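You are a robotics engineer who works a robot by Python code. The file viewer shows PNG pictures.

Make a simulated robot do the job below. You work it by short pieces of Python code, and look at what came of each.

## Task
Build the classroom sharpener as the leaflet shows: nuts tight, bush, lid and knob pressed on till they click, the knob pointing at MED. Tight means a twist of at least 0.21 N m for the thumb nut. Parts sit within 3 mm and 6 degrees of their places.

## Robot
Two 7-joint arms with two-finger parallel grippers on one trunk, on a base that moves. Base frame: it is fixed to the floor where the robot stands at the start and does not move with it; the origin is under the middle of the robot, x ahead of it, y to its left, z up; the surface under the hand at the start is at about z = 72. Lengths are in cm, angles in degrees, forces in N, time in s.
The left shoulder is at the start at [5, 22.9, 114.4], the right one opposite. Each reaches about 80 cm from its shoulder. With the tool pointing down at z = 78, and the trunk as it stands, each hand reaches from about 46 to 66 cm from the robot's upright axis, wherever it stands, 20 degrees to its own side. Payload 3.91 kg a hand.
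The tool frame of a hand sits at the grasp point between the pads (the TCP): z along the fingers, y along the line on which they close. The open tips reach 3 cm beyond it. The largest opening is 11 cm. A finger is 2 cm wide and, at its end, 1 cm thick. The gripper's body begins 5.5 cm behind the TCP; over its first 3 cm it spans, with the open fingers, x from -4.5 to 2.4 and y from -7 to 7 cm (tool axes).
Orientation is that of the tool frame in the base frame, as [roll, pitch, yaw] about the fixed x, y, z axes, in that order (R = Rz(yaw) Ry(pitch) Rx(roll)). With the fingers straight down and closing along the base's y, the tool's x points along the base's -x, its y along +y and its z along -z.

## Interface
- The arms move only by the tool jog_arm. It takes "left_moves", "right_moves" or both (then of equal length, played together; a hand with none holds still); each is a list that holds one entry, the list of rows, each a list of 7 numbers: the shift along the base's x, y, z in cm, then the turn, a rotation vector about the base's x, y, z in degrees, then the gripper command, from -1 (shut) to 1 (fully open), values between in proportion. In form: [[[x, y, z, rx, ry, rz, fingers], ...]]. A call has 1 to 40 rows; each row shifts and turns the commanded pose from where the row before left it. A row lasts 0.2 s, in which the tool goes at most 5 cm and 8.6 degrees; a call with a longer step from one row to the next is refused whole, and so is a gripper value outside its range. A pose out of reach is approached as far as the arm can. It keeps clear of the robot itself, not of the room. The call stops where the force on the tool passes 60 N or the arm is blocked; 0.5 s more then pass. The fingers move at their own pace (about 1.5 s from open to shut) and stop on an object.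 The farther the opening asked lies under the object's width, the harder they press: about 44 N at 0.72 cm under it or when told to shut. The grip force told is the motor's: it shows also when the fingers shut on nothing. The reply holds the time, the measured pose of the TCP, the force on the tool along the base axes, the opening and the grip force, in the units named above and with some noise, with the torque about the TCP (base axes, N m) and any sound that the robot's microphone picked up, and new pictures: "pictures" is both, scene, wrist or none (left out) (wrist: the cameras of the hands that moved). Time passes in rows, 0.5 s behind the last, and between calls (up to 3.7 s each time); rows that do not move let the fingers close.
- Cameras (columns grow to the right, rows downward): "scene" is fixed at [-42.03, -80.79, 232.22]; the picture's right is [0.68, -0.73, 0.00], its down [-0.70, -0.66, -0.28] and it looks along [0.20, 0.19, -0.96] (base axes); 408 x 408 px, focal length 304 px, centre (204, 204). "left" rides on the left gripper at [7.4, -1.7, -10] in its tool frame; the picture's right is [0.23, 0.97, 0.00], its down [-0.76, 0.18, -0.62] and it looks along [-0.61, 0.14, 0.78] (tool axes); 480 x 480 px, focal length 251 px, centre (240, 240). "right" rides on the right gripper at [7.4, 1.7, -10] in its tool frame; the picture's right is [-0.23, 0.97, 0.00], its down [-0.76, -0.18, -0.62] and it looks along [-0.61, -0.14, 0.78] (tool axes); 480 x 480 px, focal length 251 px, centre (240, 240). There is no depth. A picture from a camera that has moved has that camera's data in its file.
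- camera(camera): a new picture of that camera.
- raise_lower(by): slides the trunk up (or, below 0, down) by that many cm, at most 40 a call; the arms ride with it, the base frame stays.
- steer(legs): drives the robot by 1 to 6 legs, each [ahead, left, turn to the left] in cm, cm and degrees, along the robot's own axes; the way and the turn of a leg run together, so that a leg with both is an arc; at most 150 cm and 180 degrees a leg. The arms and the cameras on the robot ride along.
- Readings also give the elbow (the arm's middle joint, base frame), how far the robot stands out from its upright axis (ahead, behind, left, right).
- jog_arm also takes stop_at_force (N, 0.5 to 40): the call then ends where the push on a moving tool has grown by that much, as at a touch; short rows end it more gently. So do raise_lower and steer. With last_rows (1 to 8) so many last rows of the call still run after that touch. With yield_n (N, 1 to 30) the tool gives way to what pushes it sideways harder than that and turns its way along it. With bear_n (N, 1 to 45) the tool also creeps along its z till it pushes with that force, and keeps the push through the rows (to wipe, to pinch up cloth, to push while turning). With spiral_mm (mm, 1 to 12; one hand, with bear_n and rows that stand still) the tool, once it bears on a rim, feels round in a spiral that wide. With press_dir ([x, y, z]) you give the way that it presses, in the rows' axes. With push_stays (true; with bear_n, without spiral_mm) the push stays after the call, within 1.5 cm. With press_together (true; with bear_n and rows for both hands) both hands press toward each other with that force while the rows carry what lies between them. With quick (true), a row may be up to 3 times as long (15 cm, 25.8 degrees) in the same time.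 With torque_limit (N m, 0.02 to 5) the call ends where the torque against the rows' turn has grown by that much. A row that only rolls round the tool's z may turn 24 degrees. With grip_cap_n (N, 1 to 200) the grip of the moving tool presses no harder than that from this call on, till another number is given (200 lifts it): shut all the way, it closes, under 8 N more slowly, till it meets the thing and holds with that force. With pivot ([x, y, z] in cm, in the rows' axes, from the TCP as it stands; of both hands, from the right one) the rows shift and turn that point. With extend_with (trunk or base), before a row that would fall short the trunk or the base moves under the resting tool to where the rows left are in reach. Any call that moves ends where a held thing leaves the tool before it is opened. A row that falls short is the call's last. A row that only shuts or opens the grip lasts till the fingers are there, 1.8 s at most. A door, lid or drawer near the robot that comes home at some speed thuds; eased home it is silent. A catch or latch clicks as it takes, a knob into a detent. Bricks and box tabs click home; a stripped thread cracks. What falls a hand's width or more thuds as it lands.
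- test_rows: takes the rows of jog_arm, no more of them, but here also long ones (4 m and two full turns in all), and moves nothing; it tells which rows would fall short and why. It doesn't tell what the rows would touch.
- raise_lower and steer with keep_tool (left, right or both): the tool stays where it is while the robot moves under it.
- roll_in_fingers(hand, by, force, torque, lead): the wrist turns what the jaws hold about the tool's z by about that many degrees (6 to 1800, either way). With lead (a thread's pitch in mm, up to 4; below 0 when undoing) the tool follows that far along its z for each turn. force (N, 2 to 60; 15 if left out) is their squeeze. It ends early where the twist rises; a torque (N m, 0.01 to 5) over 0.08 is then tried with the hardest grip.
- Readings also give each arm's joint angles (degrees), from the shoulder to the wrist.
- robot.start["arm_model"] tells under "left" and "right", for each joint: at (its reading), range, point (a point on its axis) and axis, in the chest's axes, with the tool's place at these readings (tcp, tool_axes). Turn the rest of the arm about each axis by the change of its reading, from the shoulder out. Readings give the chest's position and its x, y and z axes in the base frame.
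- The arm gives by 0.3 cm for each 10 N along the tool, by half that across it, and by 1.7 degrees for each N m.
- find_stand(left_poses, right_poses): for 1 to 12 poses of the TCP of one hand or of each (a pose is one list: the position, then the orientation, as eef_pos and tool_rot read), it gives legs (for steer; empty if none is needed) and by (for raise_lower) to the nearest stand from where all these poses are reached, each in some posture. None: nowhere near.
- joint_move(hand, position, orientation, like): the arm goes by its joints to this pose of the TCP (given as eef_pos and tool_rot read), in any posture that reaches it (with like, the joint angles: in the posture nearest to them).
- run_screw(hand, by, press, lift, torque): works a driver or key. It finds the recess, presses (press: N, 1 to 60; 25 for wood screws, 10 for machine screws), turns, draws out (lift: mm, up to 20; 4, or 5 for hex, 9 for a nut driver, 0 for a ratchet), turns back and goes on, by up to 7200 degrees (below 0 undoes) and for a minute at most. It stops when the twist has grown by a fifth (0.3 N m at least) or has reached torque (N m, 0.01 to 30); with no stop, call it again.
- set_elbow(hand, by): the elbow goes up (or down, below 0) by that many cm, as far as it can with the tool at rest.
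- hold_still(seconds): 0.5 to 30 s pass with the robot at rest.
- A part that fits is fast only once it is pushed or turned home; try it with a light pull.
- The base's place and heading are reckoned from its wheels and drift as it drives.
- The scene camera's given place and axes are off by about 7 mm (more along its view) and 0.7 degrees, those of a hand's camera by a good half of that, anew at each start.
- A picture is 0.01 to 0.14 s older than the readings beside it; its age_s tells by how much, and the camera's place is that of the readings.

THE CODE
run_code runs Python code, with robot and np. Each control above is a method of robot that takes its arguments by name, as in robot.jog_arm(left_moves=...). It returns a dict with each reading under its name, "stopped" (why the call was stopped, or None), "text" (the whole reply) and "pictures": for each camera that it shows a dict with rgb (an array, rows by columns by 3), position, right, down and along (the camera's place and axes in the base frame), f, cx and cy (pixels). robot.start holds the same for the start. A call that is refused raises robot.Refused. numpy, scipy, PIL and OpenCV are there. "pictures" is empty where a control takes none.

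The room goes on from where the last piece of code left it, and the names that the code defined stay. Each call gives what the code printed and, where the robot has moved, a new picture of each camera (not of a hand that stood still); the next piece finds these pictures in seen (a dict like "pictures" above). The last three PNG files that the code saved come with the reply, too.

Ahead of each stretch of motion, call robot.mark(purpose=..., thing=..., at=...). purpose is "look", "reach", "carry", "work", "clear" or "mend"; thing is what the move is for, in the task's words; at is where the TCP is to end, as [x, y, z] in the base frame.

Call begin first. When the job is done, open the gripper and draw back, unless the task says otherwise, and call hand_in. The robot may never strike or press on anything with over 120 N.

Request:
begin()

```text
The code runs in /workdir/runs/start0.
clock: 0.0
left_eef_pos: [41.32, -5.92, 101.65]
left_tool_rot: [-180.0, 0.0, -180.0]
left_contact_force: [-0.2, -0.2, 0.1]
left_torque: [-0.03, 0.03, -0.03]
left_gripper_width: 11.01
left_gripper_force: 0.1
left_joint angles: [93.0, 4.4, -82.1, 87.7, 92.7, -98.2, 83.8]
left_elbow: [36.05, 23.18, 116.44]
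right_eef_pos: [28.88, -36.78, 108.9]
right_tool_rot: [-179.9, 0.1, 180.0]
right_contact_force: [-0.5, 0.5, 0.4]
right_torque: [0.02, 0.04, 0.01]
right_gripper_width: 11.01
right_gripper_force: 0.1
right_joint angles: [61.2, 87.4, -30.2, 127.0, -71.1, 115.2, -136.9]
right_elbow: [7.81, -53.58, 114.64]
trunk travel left (down, up): [-36.4, 13.9]
robot x, y, heading: [0.19, -0.02, 0.0]
stands out: [45.7, 29.5, 29.5, 60.2]
chest position: [-0.03, -0.09, 114.34]
chest axes: [[1.0, 0.0, 0.0], [0.0, 1.0, 0.0], [0.0, 0.0, 1.0]]
at 0 s; pictures: scene, right, left
```

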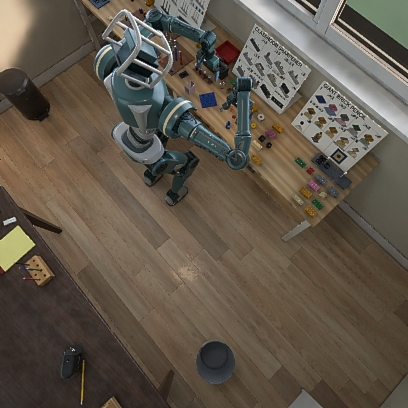

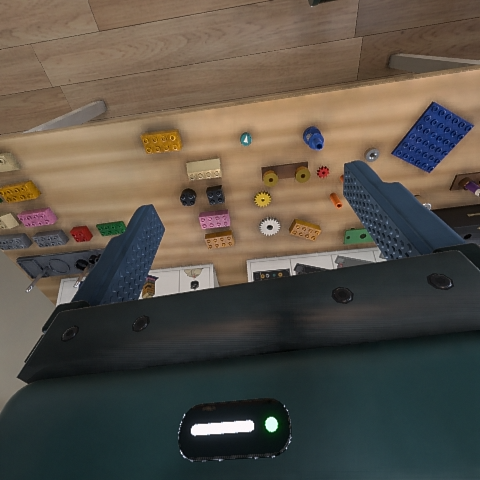

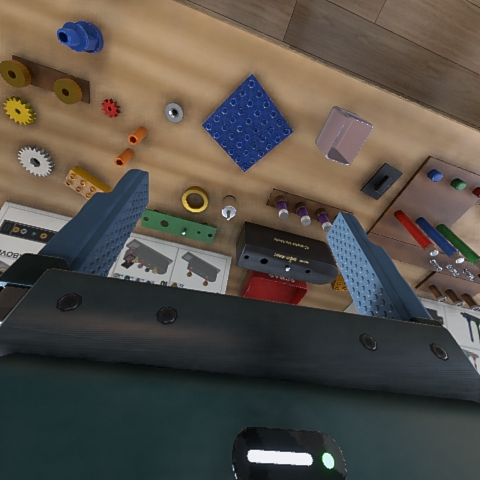

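```python
from PIL import Image
import cv2, json
print(robot.start.keys())
print(robot.start['text'] if 'text' in robot.start else '')
for k,p in robot.start['pictures'].items():
    print(k,{a:b for a,b in p.items() if a!='rgb'})
print(robot.start['arm_model'])
def save(img,name,box=None,s=2):
    im=Image.fromarray(img)
    if box: im=im.crop(box)
    im=im.resize((int(im.width*s),int(im.height*s)),Image.LANCZOS); im.save(name)
P=robot.start['pictures']
save(P['scene']['rgb'],'a.png',(130,0,400,240),4)
save(P['left']['rgb'],'b.png',(0,0,480,360),3)
save(P['right']['rgb'],'c.png',(0,60,480,340),3)
```

```text
dict_keys(['stopped', 'text', 'clock', 'left_eef_pos', 'left_tool_rot', 'left_contact_force', 'left_torque', 'left_gripper_width', 'left_gripper_force', 'left_joint angles', 'left_elbow', 'right_eef_pos', 'right_tool_rot', 'right_contact_force', 'right_torque', 'right_gripper_width', 'right_gripper_force', 'right_joint angles', 'right_elbow', 'trunk travel left (down, up)', 'robot x, y, heading', 'stands out', 'chest position', 'chest axes', 'pictures', 'arm_model'])
clock: 0.0
left_eef_pos: [41.32, -5.92, 101.65]
left_tool_rot: [-180.0, 0.0, -180.0]
left_contact_force: [-0.2, -0.2, 0.1]
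left_torque: [-0.03, 0.03, -0.03]
left_gripper_width: 11.01
left_gripper_force: 0.1
left_joint angles: [93.0, 4.4, -82.1, 87.7, 92.7, -98.2, 83.8]
left_elbow: [36.05, 23.18, 116.44]
right_eef_pos: [28.88, -36.78, 108.9]
right_tool_rot: [-179.9, 0.1, 180.0]
right_contact_force: [-0.5, 0.5, 0.4]
right_torque: [0.02, 0.04, 0.01]
right_gripper_width: 11.01
right_gripper_force: 0.1
right_joint angles: [61.2, 87.4, -30.2, 127.0, -71.1, 115.2, -136.9]
right_elbow: [7.81, -53.58, 114.64]
trunk travel left (down, up): [-36.4, 13.9]
robot x, y, heading: [0.19, -0.02, 0.0]
stands out: [45.7, 29.5, 29.5, 60.2]
chest position: [-0.03, -0.09, 114.34]
chest axes: [[1.0, 0.0, 0.0], [0.0, 1.0, 0.0], [0.0, 0.0, 1.0]]
scene {'position': array([-42.03, -80.79, 232.22]), 'right': array([ 0.6824, -0.731 ,  0.    ]), 'down': array([-0.7028, -0.656 , -0.2751]), 'along': array([ 0.2011,  0.1877, -0.9614]), 'f': 304.3, 'cx': 204.0, 'cy': 204.0, 'age_s': 0.092}
right {'position': array([ 21.42, -35.1 , 119.18]), 'right': array([0.2287, 0.9735, 0.0012]), 'down': array([ 0.7591, -0.1791,  0.6258]), 'along': array([ 0.6095, -0.1422, -0.78  ]), 'f': 250.6, 'cx': 240.0, 'cy': 240.0, 'age_s': 0.085}
left {'position': array([ 33.81,  -7.82, 111.66]), 'right': array([-2.278e-01,  9.737e-01, -2.000e-04]), 'down': array([0.7628, 0.1785, 0.6214]), 'along': array([ 0.6051,  0.1414, -0.7835]), 'f': 250.6, 'cx': 240.0, 'cy': 240.0, 'age_s': 0.071}
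{'left': {'at': [93.02, 4.35, -82.13, 87.68, 92.72, -98.2, 83.79], 'range': [[-66.0, 170.0], [-23.0, 147.0], [-147.0, 147.0], [2.0, 144.0], [-164.0, 164.0], [-115.0, 115.0], [-172.0, 172.0]], 'point': [[5.0, 16.46, 0.0], [5.0, 22.9, 0.0], [14.26, 23.61, 0.49], [36.0, 23.28, 1.91], [39.03, 14.06, 3.37], [41.23, -6.01, 6.28], [41.23, -6.01, 0.78]], 'axis': [[0.0, -1.0, 0.0], [-0.0526, 0.0, 0.9986], [-0.9957, -0.0759, -0.0525], [0.0625, -0.1365, -0.9887], [-0.1082, 0.9838, -0.1427], [-0.994, -0.1093, 0.0002], [0.0002, 0.0001, 1.0]], 'slides': [False, False, False, False, False, False, False], 'tcp': [41.23, -6.01, -12.72], 'tool_axes': [[-1.0, -0.0012, 0.0002], [-0.0012, 1.0, -0.0001], [-0.0002, -0.0001, -1.0]]}, 'right': {'at': [61.21, 87.42, -30.15, 126.95, -71.13, 115.16, -136.88], 'range': [[-66.0, 170.0], [-23.0, 147.0], [-147.0, 147.0], [2.0, 144.0], [-164.0, 164.0], [-115.0, 115.0], [-172.0, 172.0]], 'point': [[5.0, -16.46, 0.0], [5.0, -22.9, 0.0], [5.37, -32.19, -0.2], [7.94, -53.82, 0.36], [15.37, -49.45, 5.03], [28.84, -36.84, 13.71], [28.85, -36.83, 8.21]], 'axis': [[0.0, -1.0, 0.0], [-0.4815, 0.0, -0.8764], [0.0394, -0.999, -0.0217], [-0.5152, -0.0389, 0.8562], [0.6605, 0.6186, 0.4255], [-0.6835, 0.73, -0.0003], [0.0005, 0.0001, -1.0]], 'slides': [False, False, False, False, False, False, False], 'tcp': [28.85, -36.83, -5.29], 'tool_axes': [[-1.0, 0.0001, -0.0005], [0.0001, 1.0, 0.0001], [0.0005, 0.0001, -1.0]]}}
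at 0 s; pictures: a.png, b.png, c.png
```

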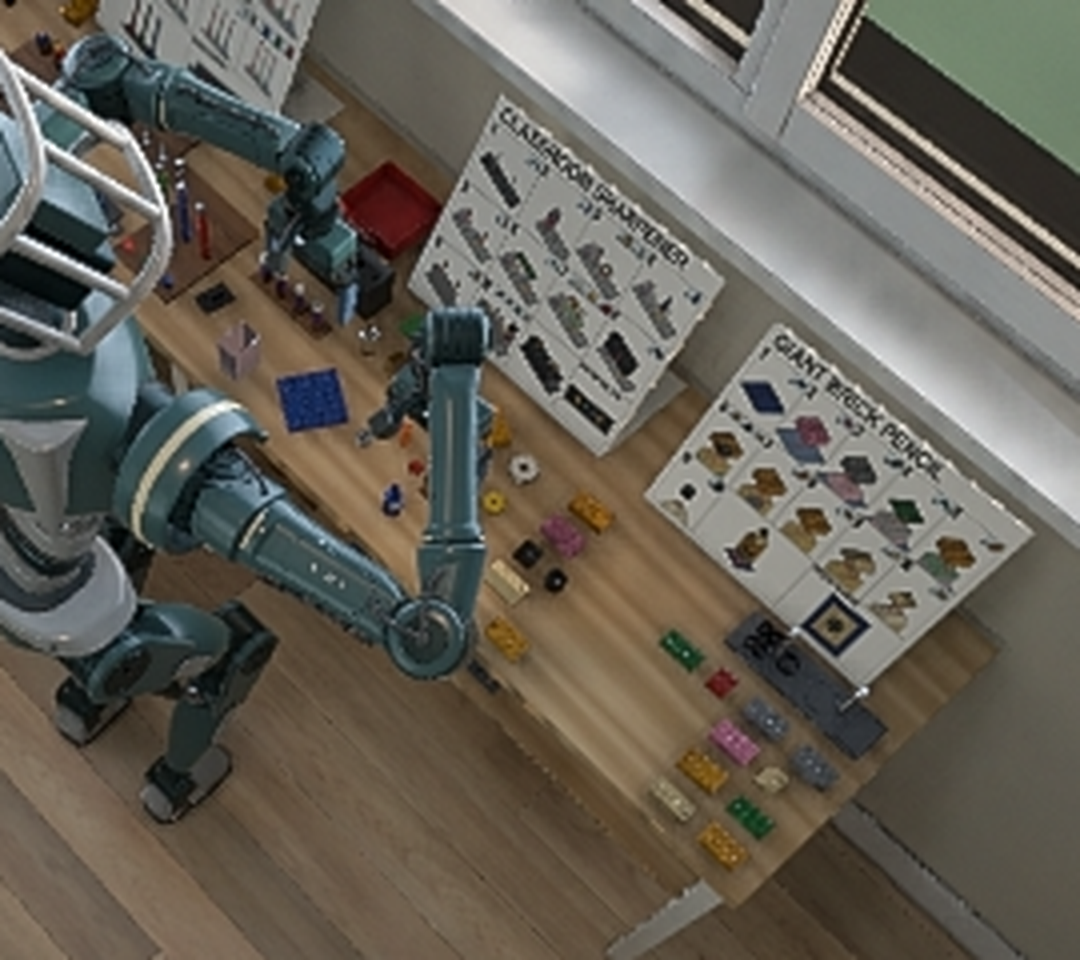

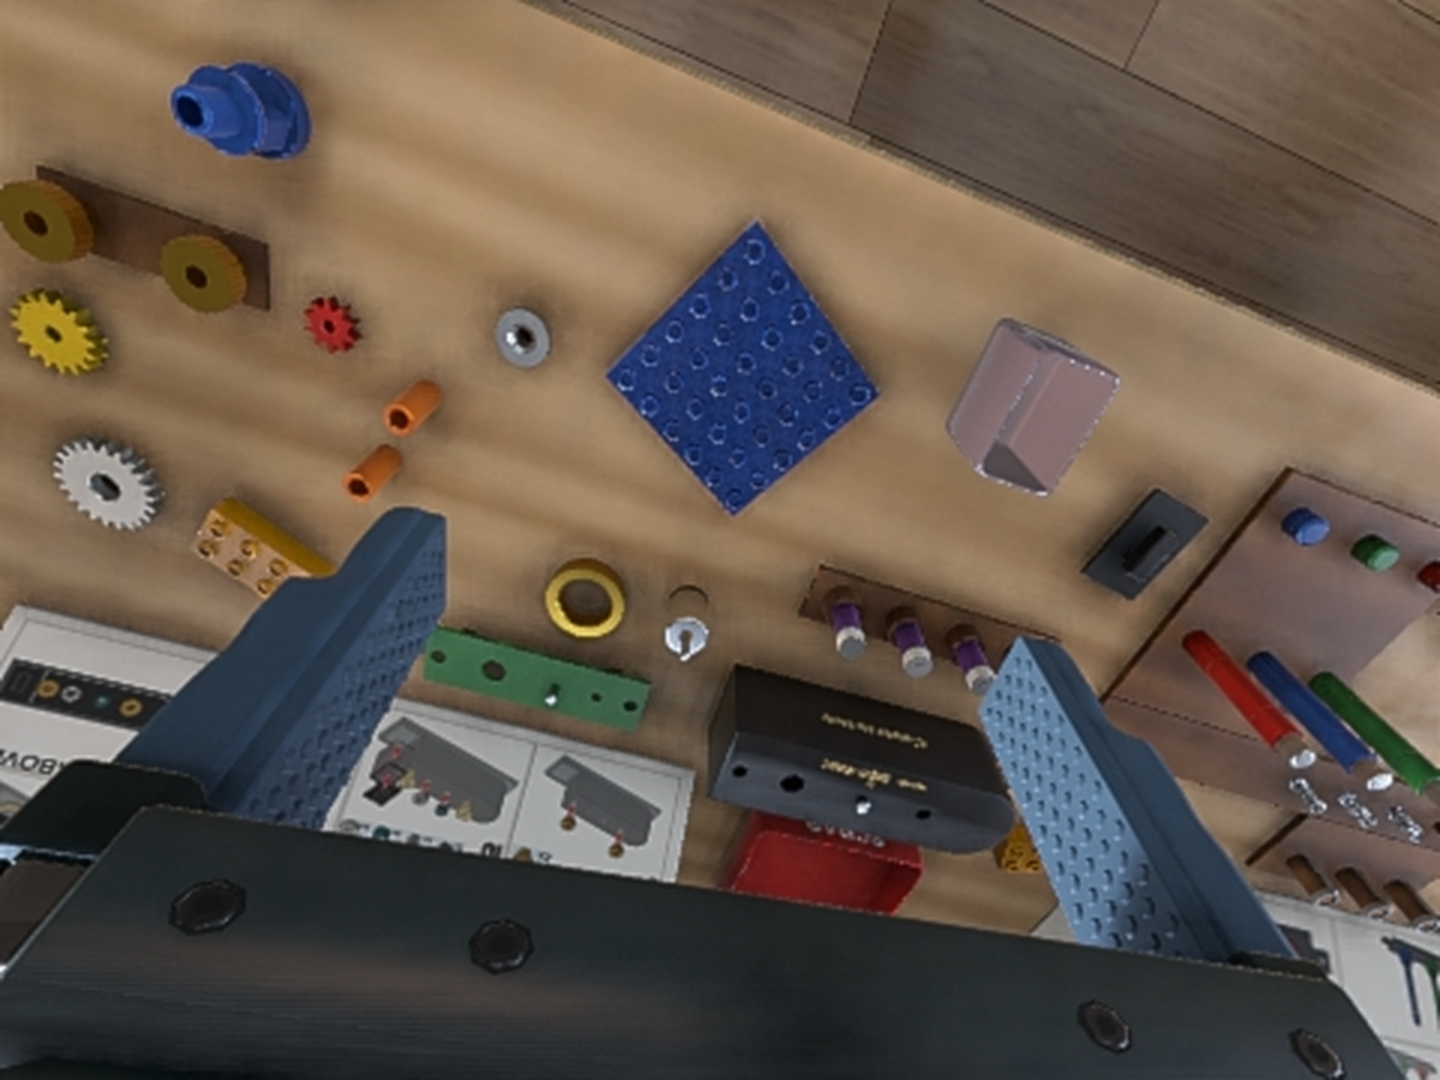

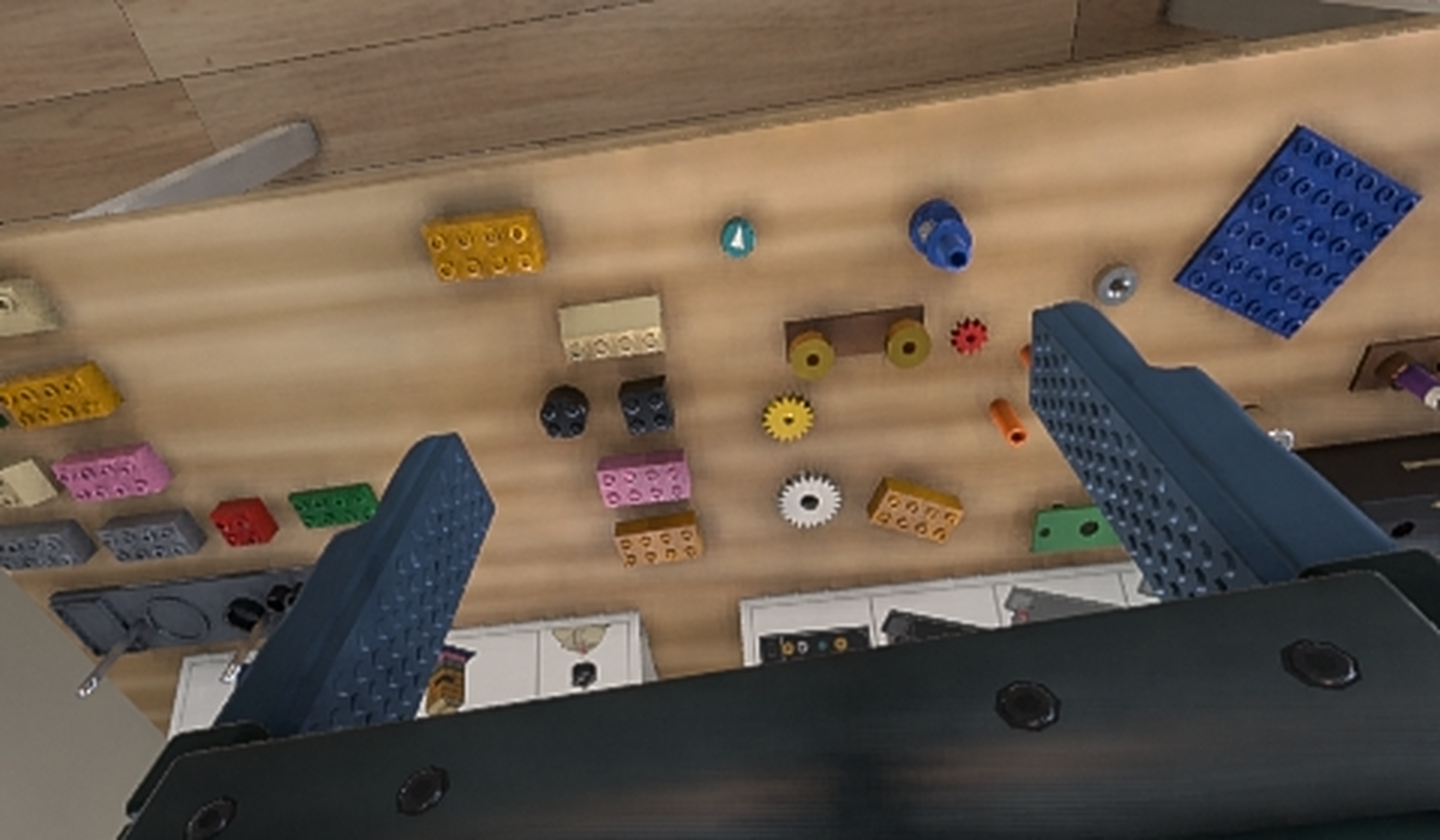

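```python
from scipy.spatial.transform import Rotation as Rot
np.set_printoptions(precision=2,suppress=True,linewidth=160)
def ray(p,u,v):
    d=np.array(p['along'])+(u-p['cx'])/p['f']*np.array(p['right'])+(v-p['cy'])/p['f']*np.array(p['down'])
    return np.array(p['position'],float),d/np.linalg.norm(d)
def hit(p,u,v,z=72):
    o,d=ray(p,u,v); return o+d*(z-o[2])/d[2]
def proj(p,X):
    d=np.array(X,float)-p['position']; w=d@p['along']
    return np.array([p['cx']+p['f']*(d@p['right'])/w,p['cy']+p['f']*(d@p['down'])/w])
def tri(obs):
    A=np.zeros((3,3));b=np.zeros(3)
    for p,u,v in obs:
        o,d=ray(p,u,v);M=np.eye(3)-np.outer(d,d);A+=M;b+=M@o
    X=np.linalg.solve(A,b)
    return X,[np.round(proj(p,X)-[u,v],1) for p,u,v in obs]
S=P['scene']
sc=lambda x,y:(130+x/4,y/4)
for n,q in dict(BL=(408,288),BR=(600,457),base1=(735,645),base2=(755,612),base3=(888,735),base4=(858,757),tc=(735,905),tc2=(1000,640),box=(380,290),B2L=(645,495),B2R=(850,700)).items(): print(n,hit(S,*sc(*q)))
for z in (90,95,100,105): print(z,hit(S,*sc(502,95),z),hit(S,*sc(725,275),z))
L=P['left'];R=P['right']
for n,a,b in [('red',(330,325),(968,336)),('plate',(757,221),(1298,126)),('plate2',(607,376),(1175,279)),('white',(105,487),(808,502)),('yel',(53,333),(788,420)),('crank',(188,111),(956,258)),('wash',(523,338),(1116,285)),('nutA',(36,223),(812,359)),('nutB',(197,277),(908,347))]:
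    print(n,tri([(L,a[0]/3,a[1]/3),(R,b[0]/3,60+b[1]/3)]))
imgs=[robot.camera(camera='scene') for i in range(12)]
print(imgs[0].keys())
avg=np.mean([i['pictures']['scene']['rgb'] for i in imgs],0).astype(np.uint8)
save(avg,'a.png',(220,15,320,120),10)
save(avg,'b.png',(60,0,260,130),6)
```

```text
BL [66.19 -3.73 72.  ]
BR [ 63.32 -44.64  72.  ]
base1 [ 52.76 -77.97  72.  ]
base2 [ 58.84 -76.94  72.  ]
base3 [  56.46 -101.89   72.  ]
base4 [  50.96 -100.73   72.  ]
tc [  22.58 -101.02   72.  ]
tc2 [  79.21 -105.17   72.  ]
box [62.92 -0.78 72.  ]
B2L [ 62.9  -53.55  72.  ]
B2R [ 57.11 -94.92  72.  ]
90 [88.51 -0.18 90.  ] [ 85.76 -43.23  90.  ]
95 [83.92 -3.01 95.  ] [ 81.27 -44.55  95.  ]
100 [ 79.33  -5.85 100.  ] [ 76.77 -45.87 100.  ]
105 [ 74.74  -8.68 105.  ] [ 72.28 -47.19 105.  ]
red (array([ 45.09, -23.93,  72.47]), [array([ 0.3, -0.7]), array([-0.1,  0.6])])
plate (array([36.77, -5.5 , 72.03]), [array([-0.3,  0.5]), array([ 0.2, -0.4])])
plate2 (array([ 44.49, -11.  ,  71.97]), [array([ 0.4, -0.7]), array([-0.2,  0.7])])
white (array([ 55.93, -36.23,  72.54]), [array([ 0.3, -0.7]), array([-0. ,  0.5])])
yel (array([ 48.34, -36.47,  72.79]), [array([ 0.2, -0.5]), array([-0. ,  0.4])])
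crank (array([ 37.57, -25.8 ,  78.14]), [array([ 0.4, -1. ]), array([-0.2,  0.7])])
wash (array([ 43.52, -15.  ,  72.94]), [array([ 0.2, -0.4]), array([-0.1,  0.4])])
nutA (array([ 43.13, -34.18,  75.05]), [array([ 0.4, -1. ]), array([-0.1,  0.7])])
nutB (array([ 43.71, -28.21,  75.  ]), [array([ 0.3, -0.9]), array([-0.1,  0.7])])
dict_keys(['stopped', 'text', 'taken', 'pictures'])
at 0 s; pictures: a.png, b.png
```

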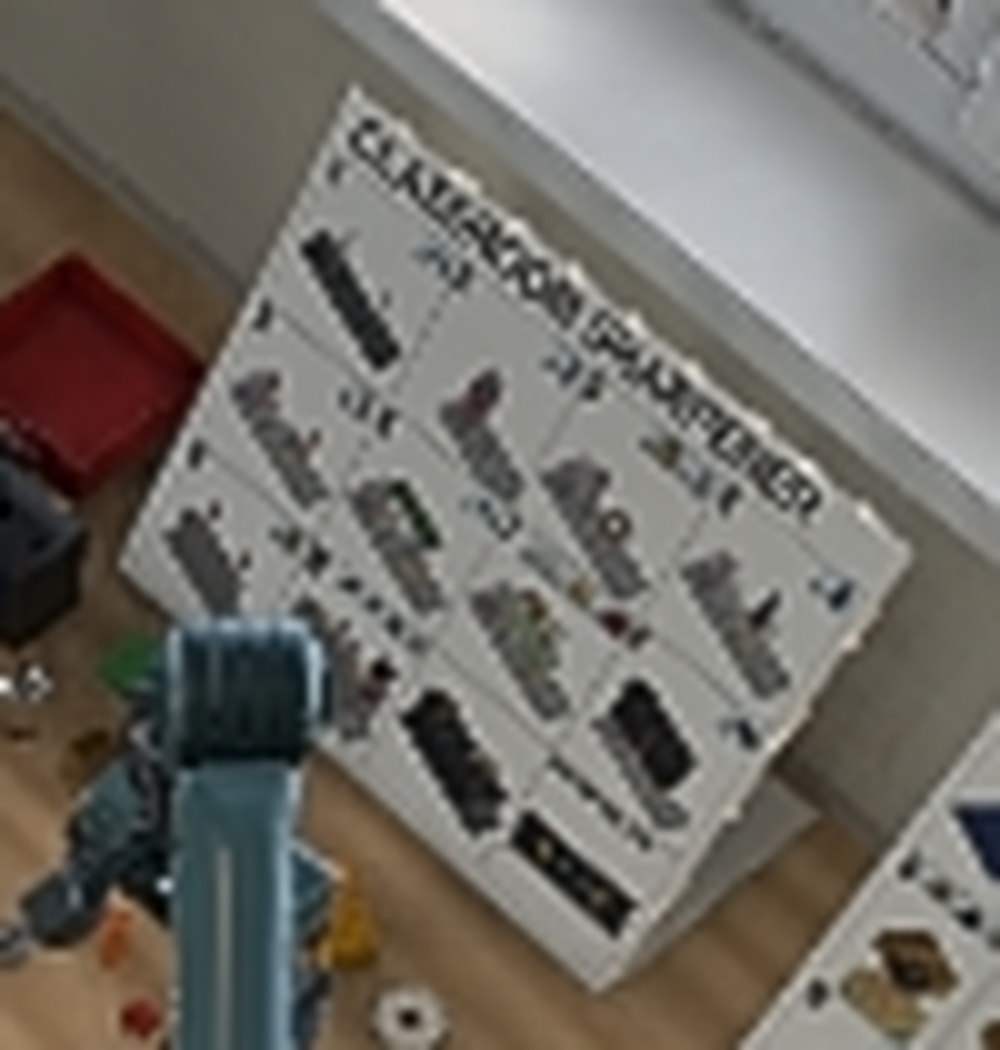

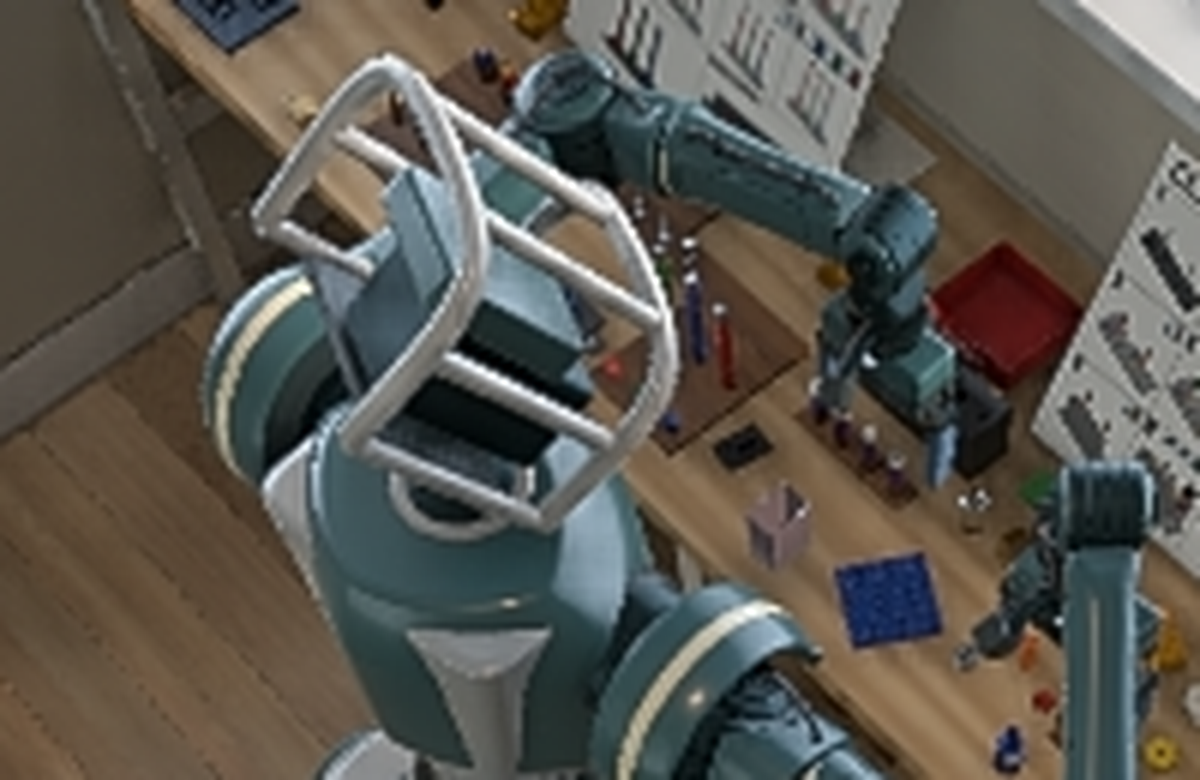

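```python
st=dict(robot.start)
grip={'left':1.0,'right':1.0}
def upd(r):
    for k,v in r.items():
        if k not in('pictures',): st[k]=v
    return r
def pose(h):
    return np.array(st[h+'_eef_pos'],float),Rot.from_euler('xyz',st[h+'_tool_rot'],degrees=True)
DOWN=Rot.from_euler('xyz',[180,0,180],degrees=True)
def ori(yaw=0,pitch=0,roll=0):
    # pitch>0: fingers lean forward (away from the camera side); yaw about the vertical
    return Rot.from_euler('z',yaw,degrees=True)*Rot.from_euler('y',-pitch,degrees=True)*Rot.from_euler('x',roll,degrees=True)*DOWN
def w2g(w): return float(np.clip(w/5.5-1,-1,1))
def mkrows(h,wps,step=4.0,ang=8.0,start=None):
    p,Rr=start if start else pose(h); g=grip[h]; rows=[]
    for wp in wps:
        q=np.array(wp[0],float) if wp[0] is not None else p
        Q=wp[1] if len(wp)>1 and wp[1] is not None else Rr
        if len(wp)>2 and wp[2] is not None: g=wp[2]
        s=wp[3] if len(wp)>3 else step
        rv=(Q*Rr.inv()).as_rotvec(degrees=True); d=q-p
        n=max(1,int(np.ceil(np.linalg.norm(d)/s)),int(np.ceil(np.linalg.norm(rv)/ang)))
        rows+=[[*map(float,d/n),*map(float,rv/n),float(g)] for _ in range(n)]
        p,Rr=q,Q
    return rows
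def show(r,hs=('left','right')):
    print('t',r.get('clock'),'stopped:',r.get('stopped'))
    for h in hs:
        print(h,'pos',st[h+'_eef_pos'],'rot',st[h+'_tool_rot'],'F',st[h+'_contact_force'],'T',st[h+'_torque'],'w',st[h+'_gripper_width'],'gf',st[h+'_gripper_force'],'q',st[h+'_joint angles'])
    known=('clock','left_','right_','trunk','robot x','stands','chest')
    for l in r['text'].split('\n'):
        if not l.startswith(known): print('  >',l)
def jog(h,rows,quiet=False,**kw):
    r=upd(robot.jog_arm(**{h+'_moves':[rows]},**kw)); grip[h]=rows[-1][6]
    if not quiet: show(r,(h,))
    return r
def go(h,wps,step=4.0,ang=8.0,**kw):
    return jog(h,mkrows(h,wps,step,ang),**kw)
def test(h,wps):
    print(robot.test_rows(**{h+'_moves':[mkrows(h,wps)]})['text'])
def snap(c,n=4):
    ps=[robot.camera(camera=c)['pictures'][c] for i in range(n)]
    p=dict(ps[-1]); p['rgb']=np.mean([q['rgb'] for q in ps],0).round().astype(np.uint8)
    for k in('position','right','down','along'): p[k]=np.mean([q[k] for q in ps],0)
    return p
test('right',[([58,-27,100],ori(5,45))])
test('right',[([60,-27,98],ori(5,45))])
test('left',[([58,-22,100],ori(-5,45))])
```

```text
every row is in reach
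every row is in reach
left hand would fall short: row 6 (row 6: joint 2 at its end (1 is at the shoulder); short by 3.2 cm and 6.0 degrees; no clear posture reaches the last pose from here; it does with the base 10.0 cm ahead and 0.0 to the left; it does with the tool turned by [-11.0, 1.0, -11.0] degrees about the base axes; with extend_with the robot looks for a place from which the rows are in reach)
at 0 s; pictures: scene
```

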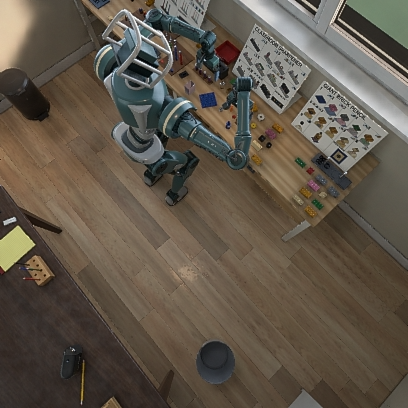

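```python
robot.mark(purpose='look',thing='leaflet',at=[60,-27,98])
r=go('right',[([60,-27,98],ori(5,45))])
p1=snap('right',8)
save(p1['rgb'],'a.png',(0,0,480,320),3.2)
```

```text
t 2.3 stopped: None
right pos [60.08, -26.78, 98.28] rot [179.9, 44.5, -175.0] F [0.6, -0.6, 1.1] T [0.02, -0.01, -0.01] w 11.01 gf 0.0 q [55.2, 47.9, -46.9, 100.0, -135.7, 71.1, -144.9]
  > right joints allow a turn about the tool's z of: [350.0, -30.0]
at 2 s; pictures: scene, right, a.png
```

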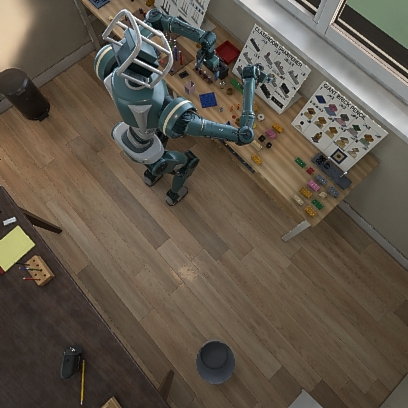

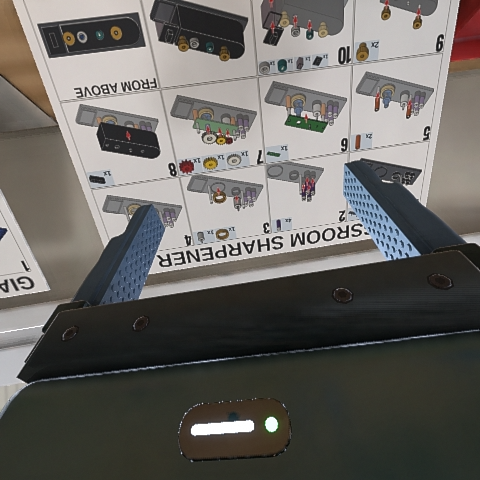

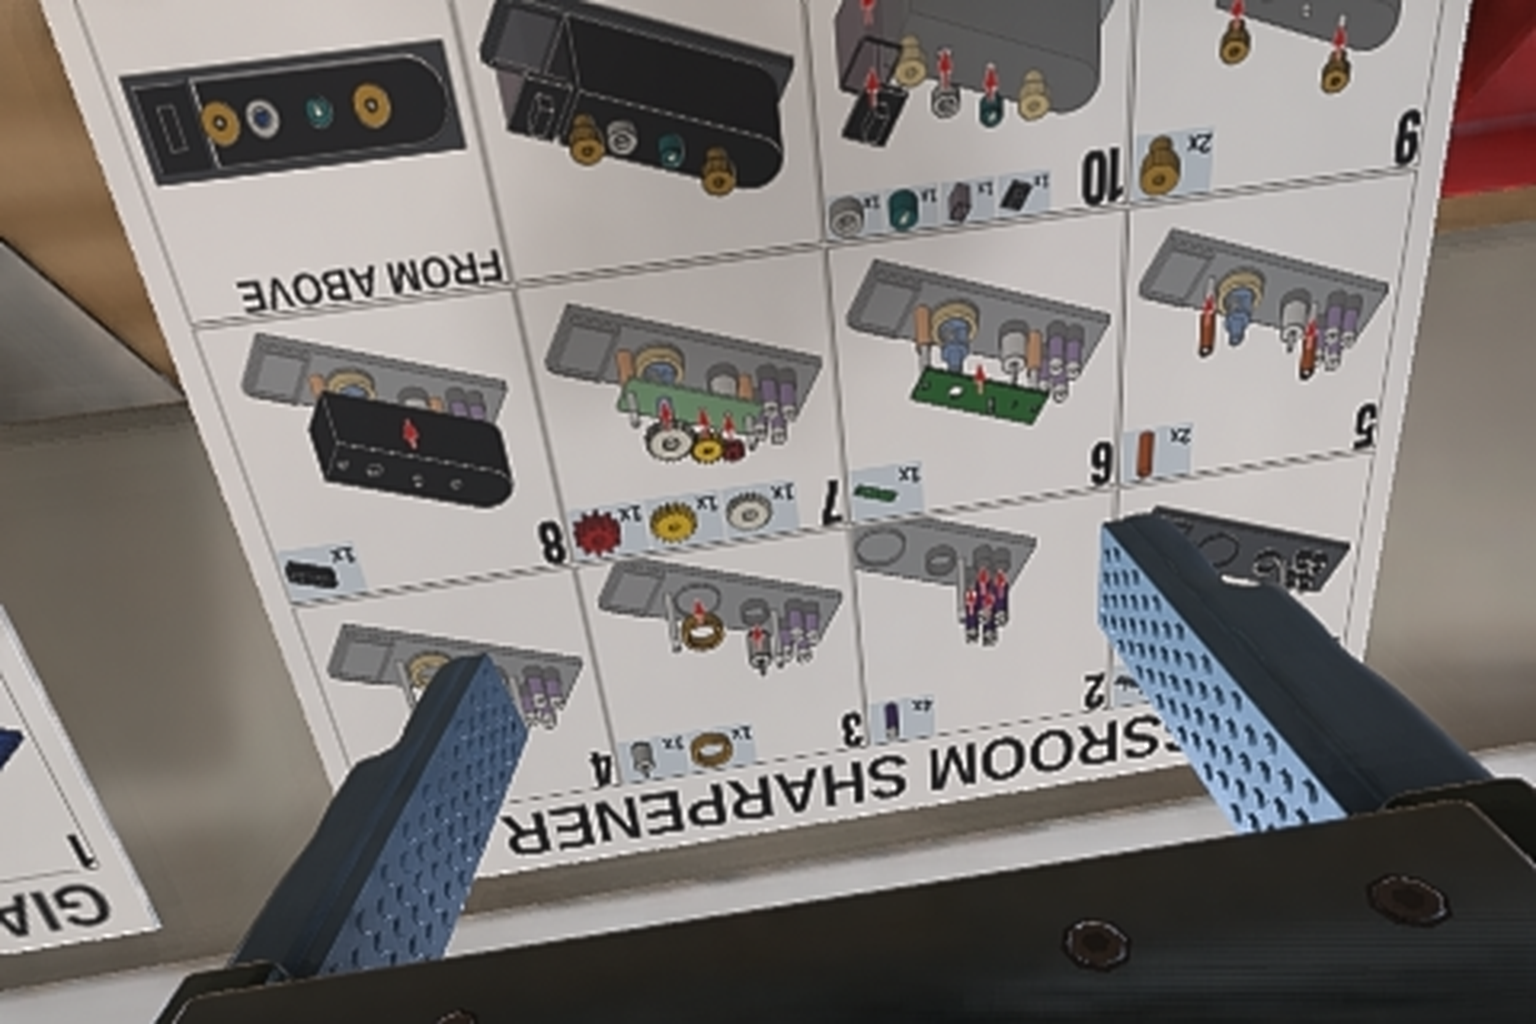

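```python
p1=snap('right',16)
def saver(img,name,box,s):
    im=Image.fromarray(img).crop(box); im=im.resize((int(im.width*s),int(im.height*s)),Image.BICUBIC).rotate(180); im.save(name)
saver(p1['rgb'],'a.png',(250,0,460,140),7)
saver(p1['rgb'],'b.png',(30,0,270,180),6.4)
saver(p1['rgb'],'c.png',(170,140,440,255),6)
```

```text
at 2 s; pictures: a.png, b.png, c.png
```

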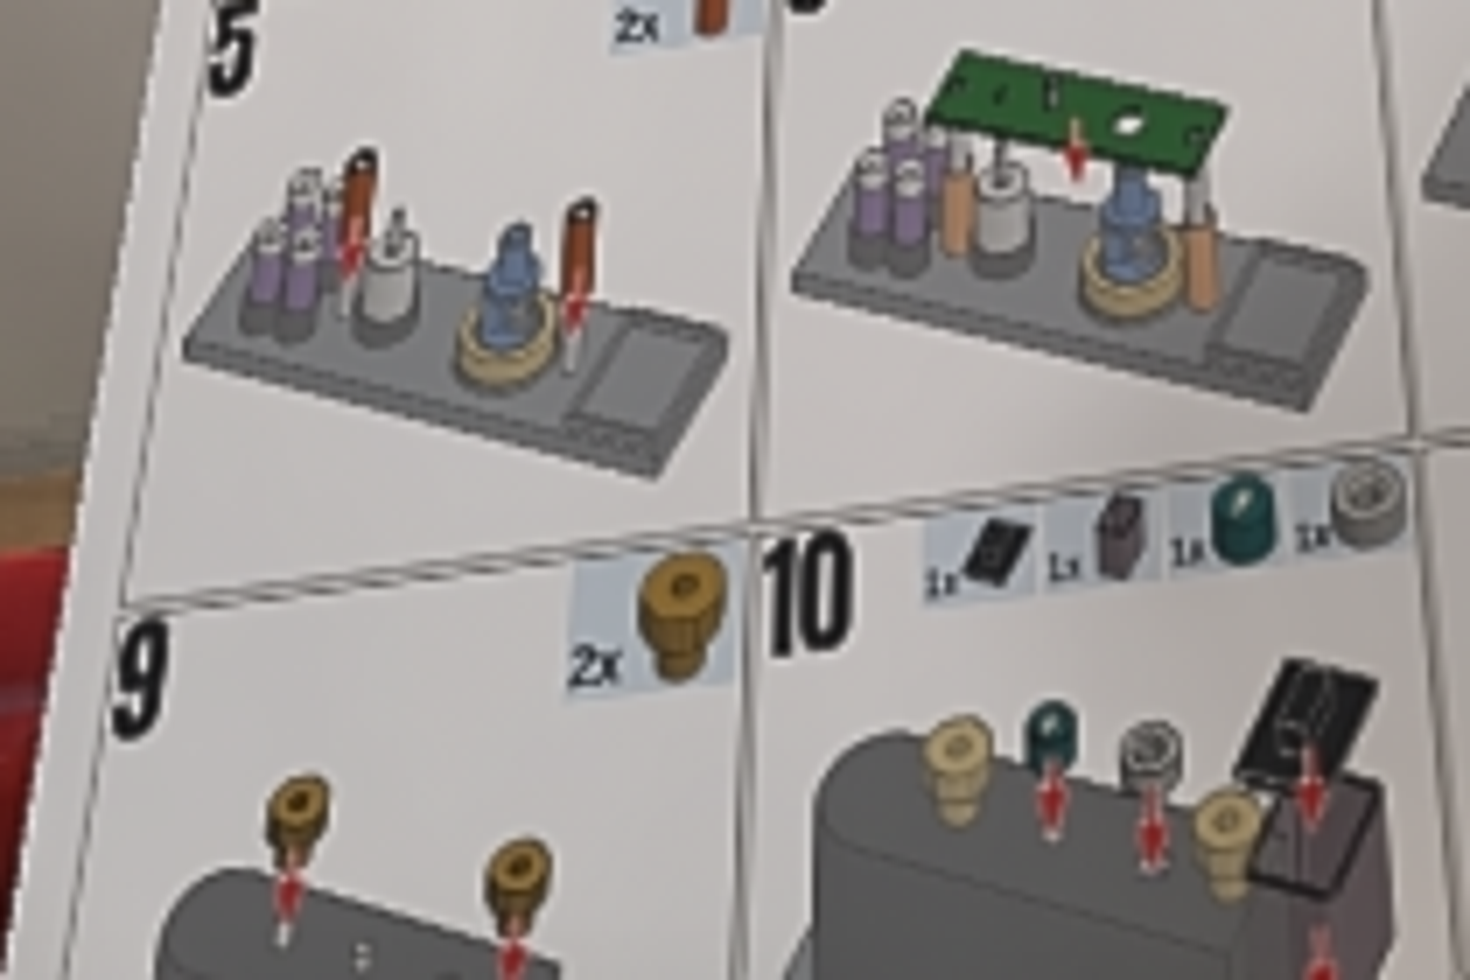

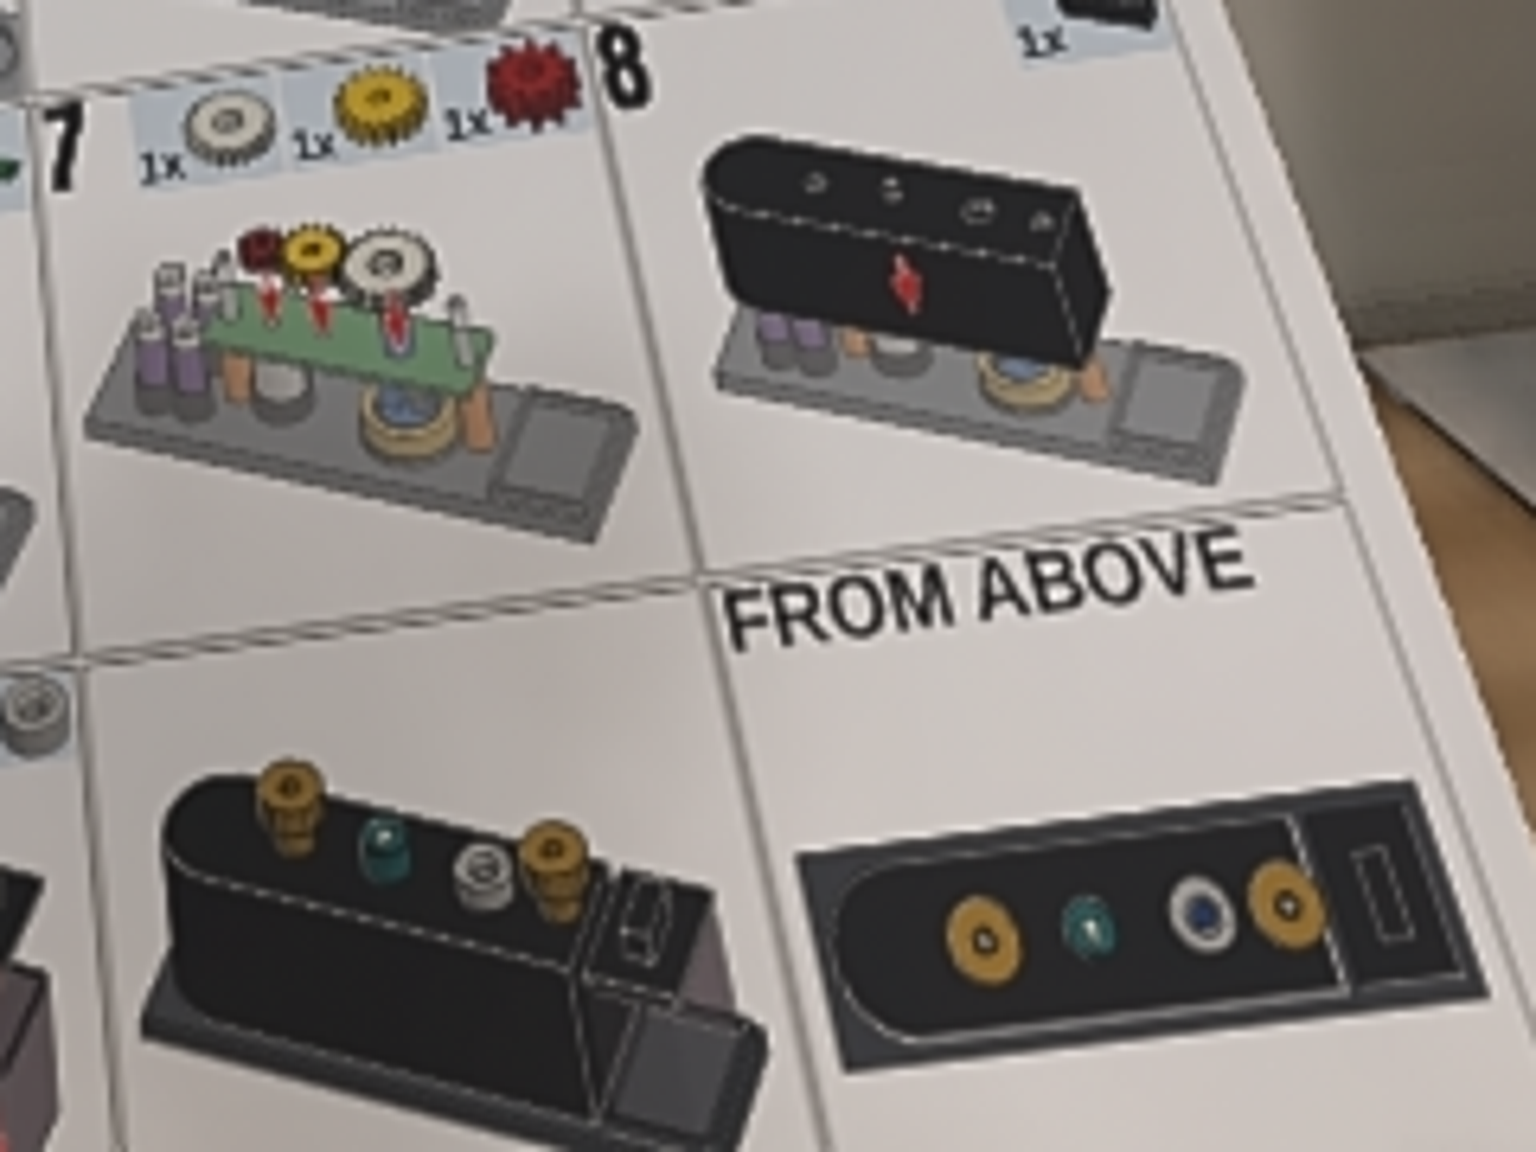

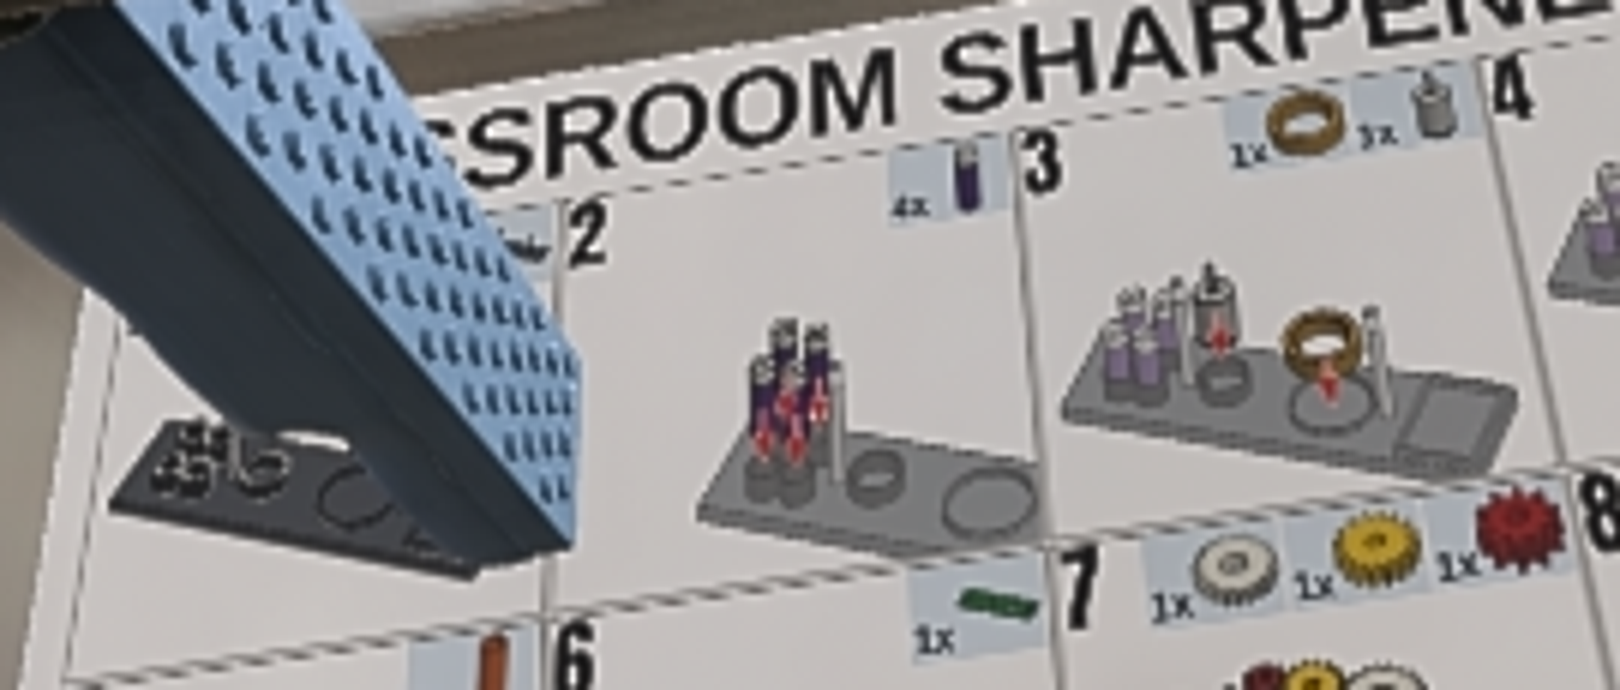

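```python
def ortho(p,x0,x1,y0,y1,z=72,s=10,grid=10,interp=cv2.INTER_CUBIC):
    # picture: up=+x, left=+y
    H=int((x1-x0)*s);W=int((y1-y0)*s)
    X=x1-(np.arange(H)+.5)/s;Y=y1-(np.arange(W)+.5)/s
    G=np.stack([np.repeat(X[:,None],W,1),np.repeat(Y[None],H,0),np.full((H,W),z,float)],-1)-p['position']
    w=G@p['along'];u=p['cx']+p['f']*(G@p['right'])/w-.5;v=p['cy']+p['f']*(G@p['down'])/w-.5
    u[w<=0]=-9
    im=cv2.remap(p['rgb'],u.astype(np.float32),v.astype(np.float32),interp)
    if grid:
        ov=im.copy()
        for x in np.arange(np.ceil(x0/grid)*grid,x1,grid):
            r_=int(round((x1-x)*s)); cv2.line(ov,(0,r_),(W,r_),(0,255,255),1); cv2.putText(im,'%g'%x,(2,r_-2),0,.45,(255,255,0),1);cv2.putText(ov,'%g'%x,(2,r_-2),0,.45,(255,255,0),1)
        for y in np.arange(np.ceil(y0/grid)*grid,y1,grid):
            c=int(round((y1-y)*s)); cv2.line(ov,(c,0),(c,H),(0,255,255),1); cv2.putText(im,'%g'%y,(c+2,12),0,.45,(255,255,0),1);cv2.putText(ov,'%g'%y,(c+2,12),0,.45,(255,255,0),1)
        im=cv2.addWeighted(im,.65,ov,.35,0)
    return im
def put(im,n): Image.fromarray(im).save(n)
S1=snap('scene',10); L0=snap('left',10)
put(ortho(S1,20,80,-110,40,s=10),'a.png')
put(ortho(R,20,70,-110,10,s=13),'b.png')
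put(ortho(L0,24,72,-45,35,s=19),'c.png')
```

```text
at 2 s; pictures: a.png, b.png, c.png
```

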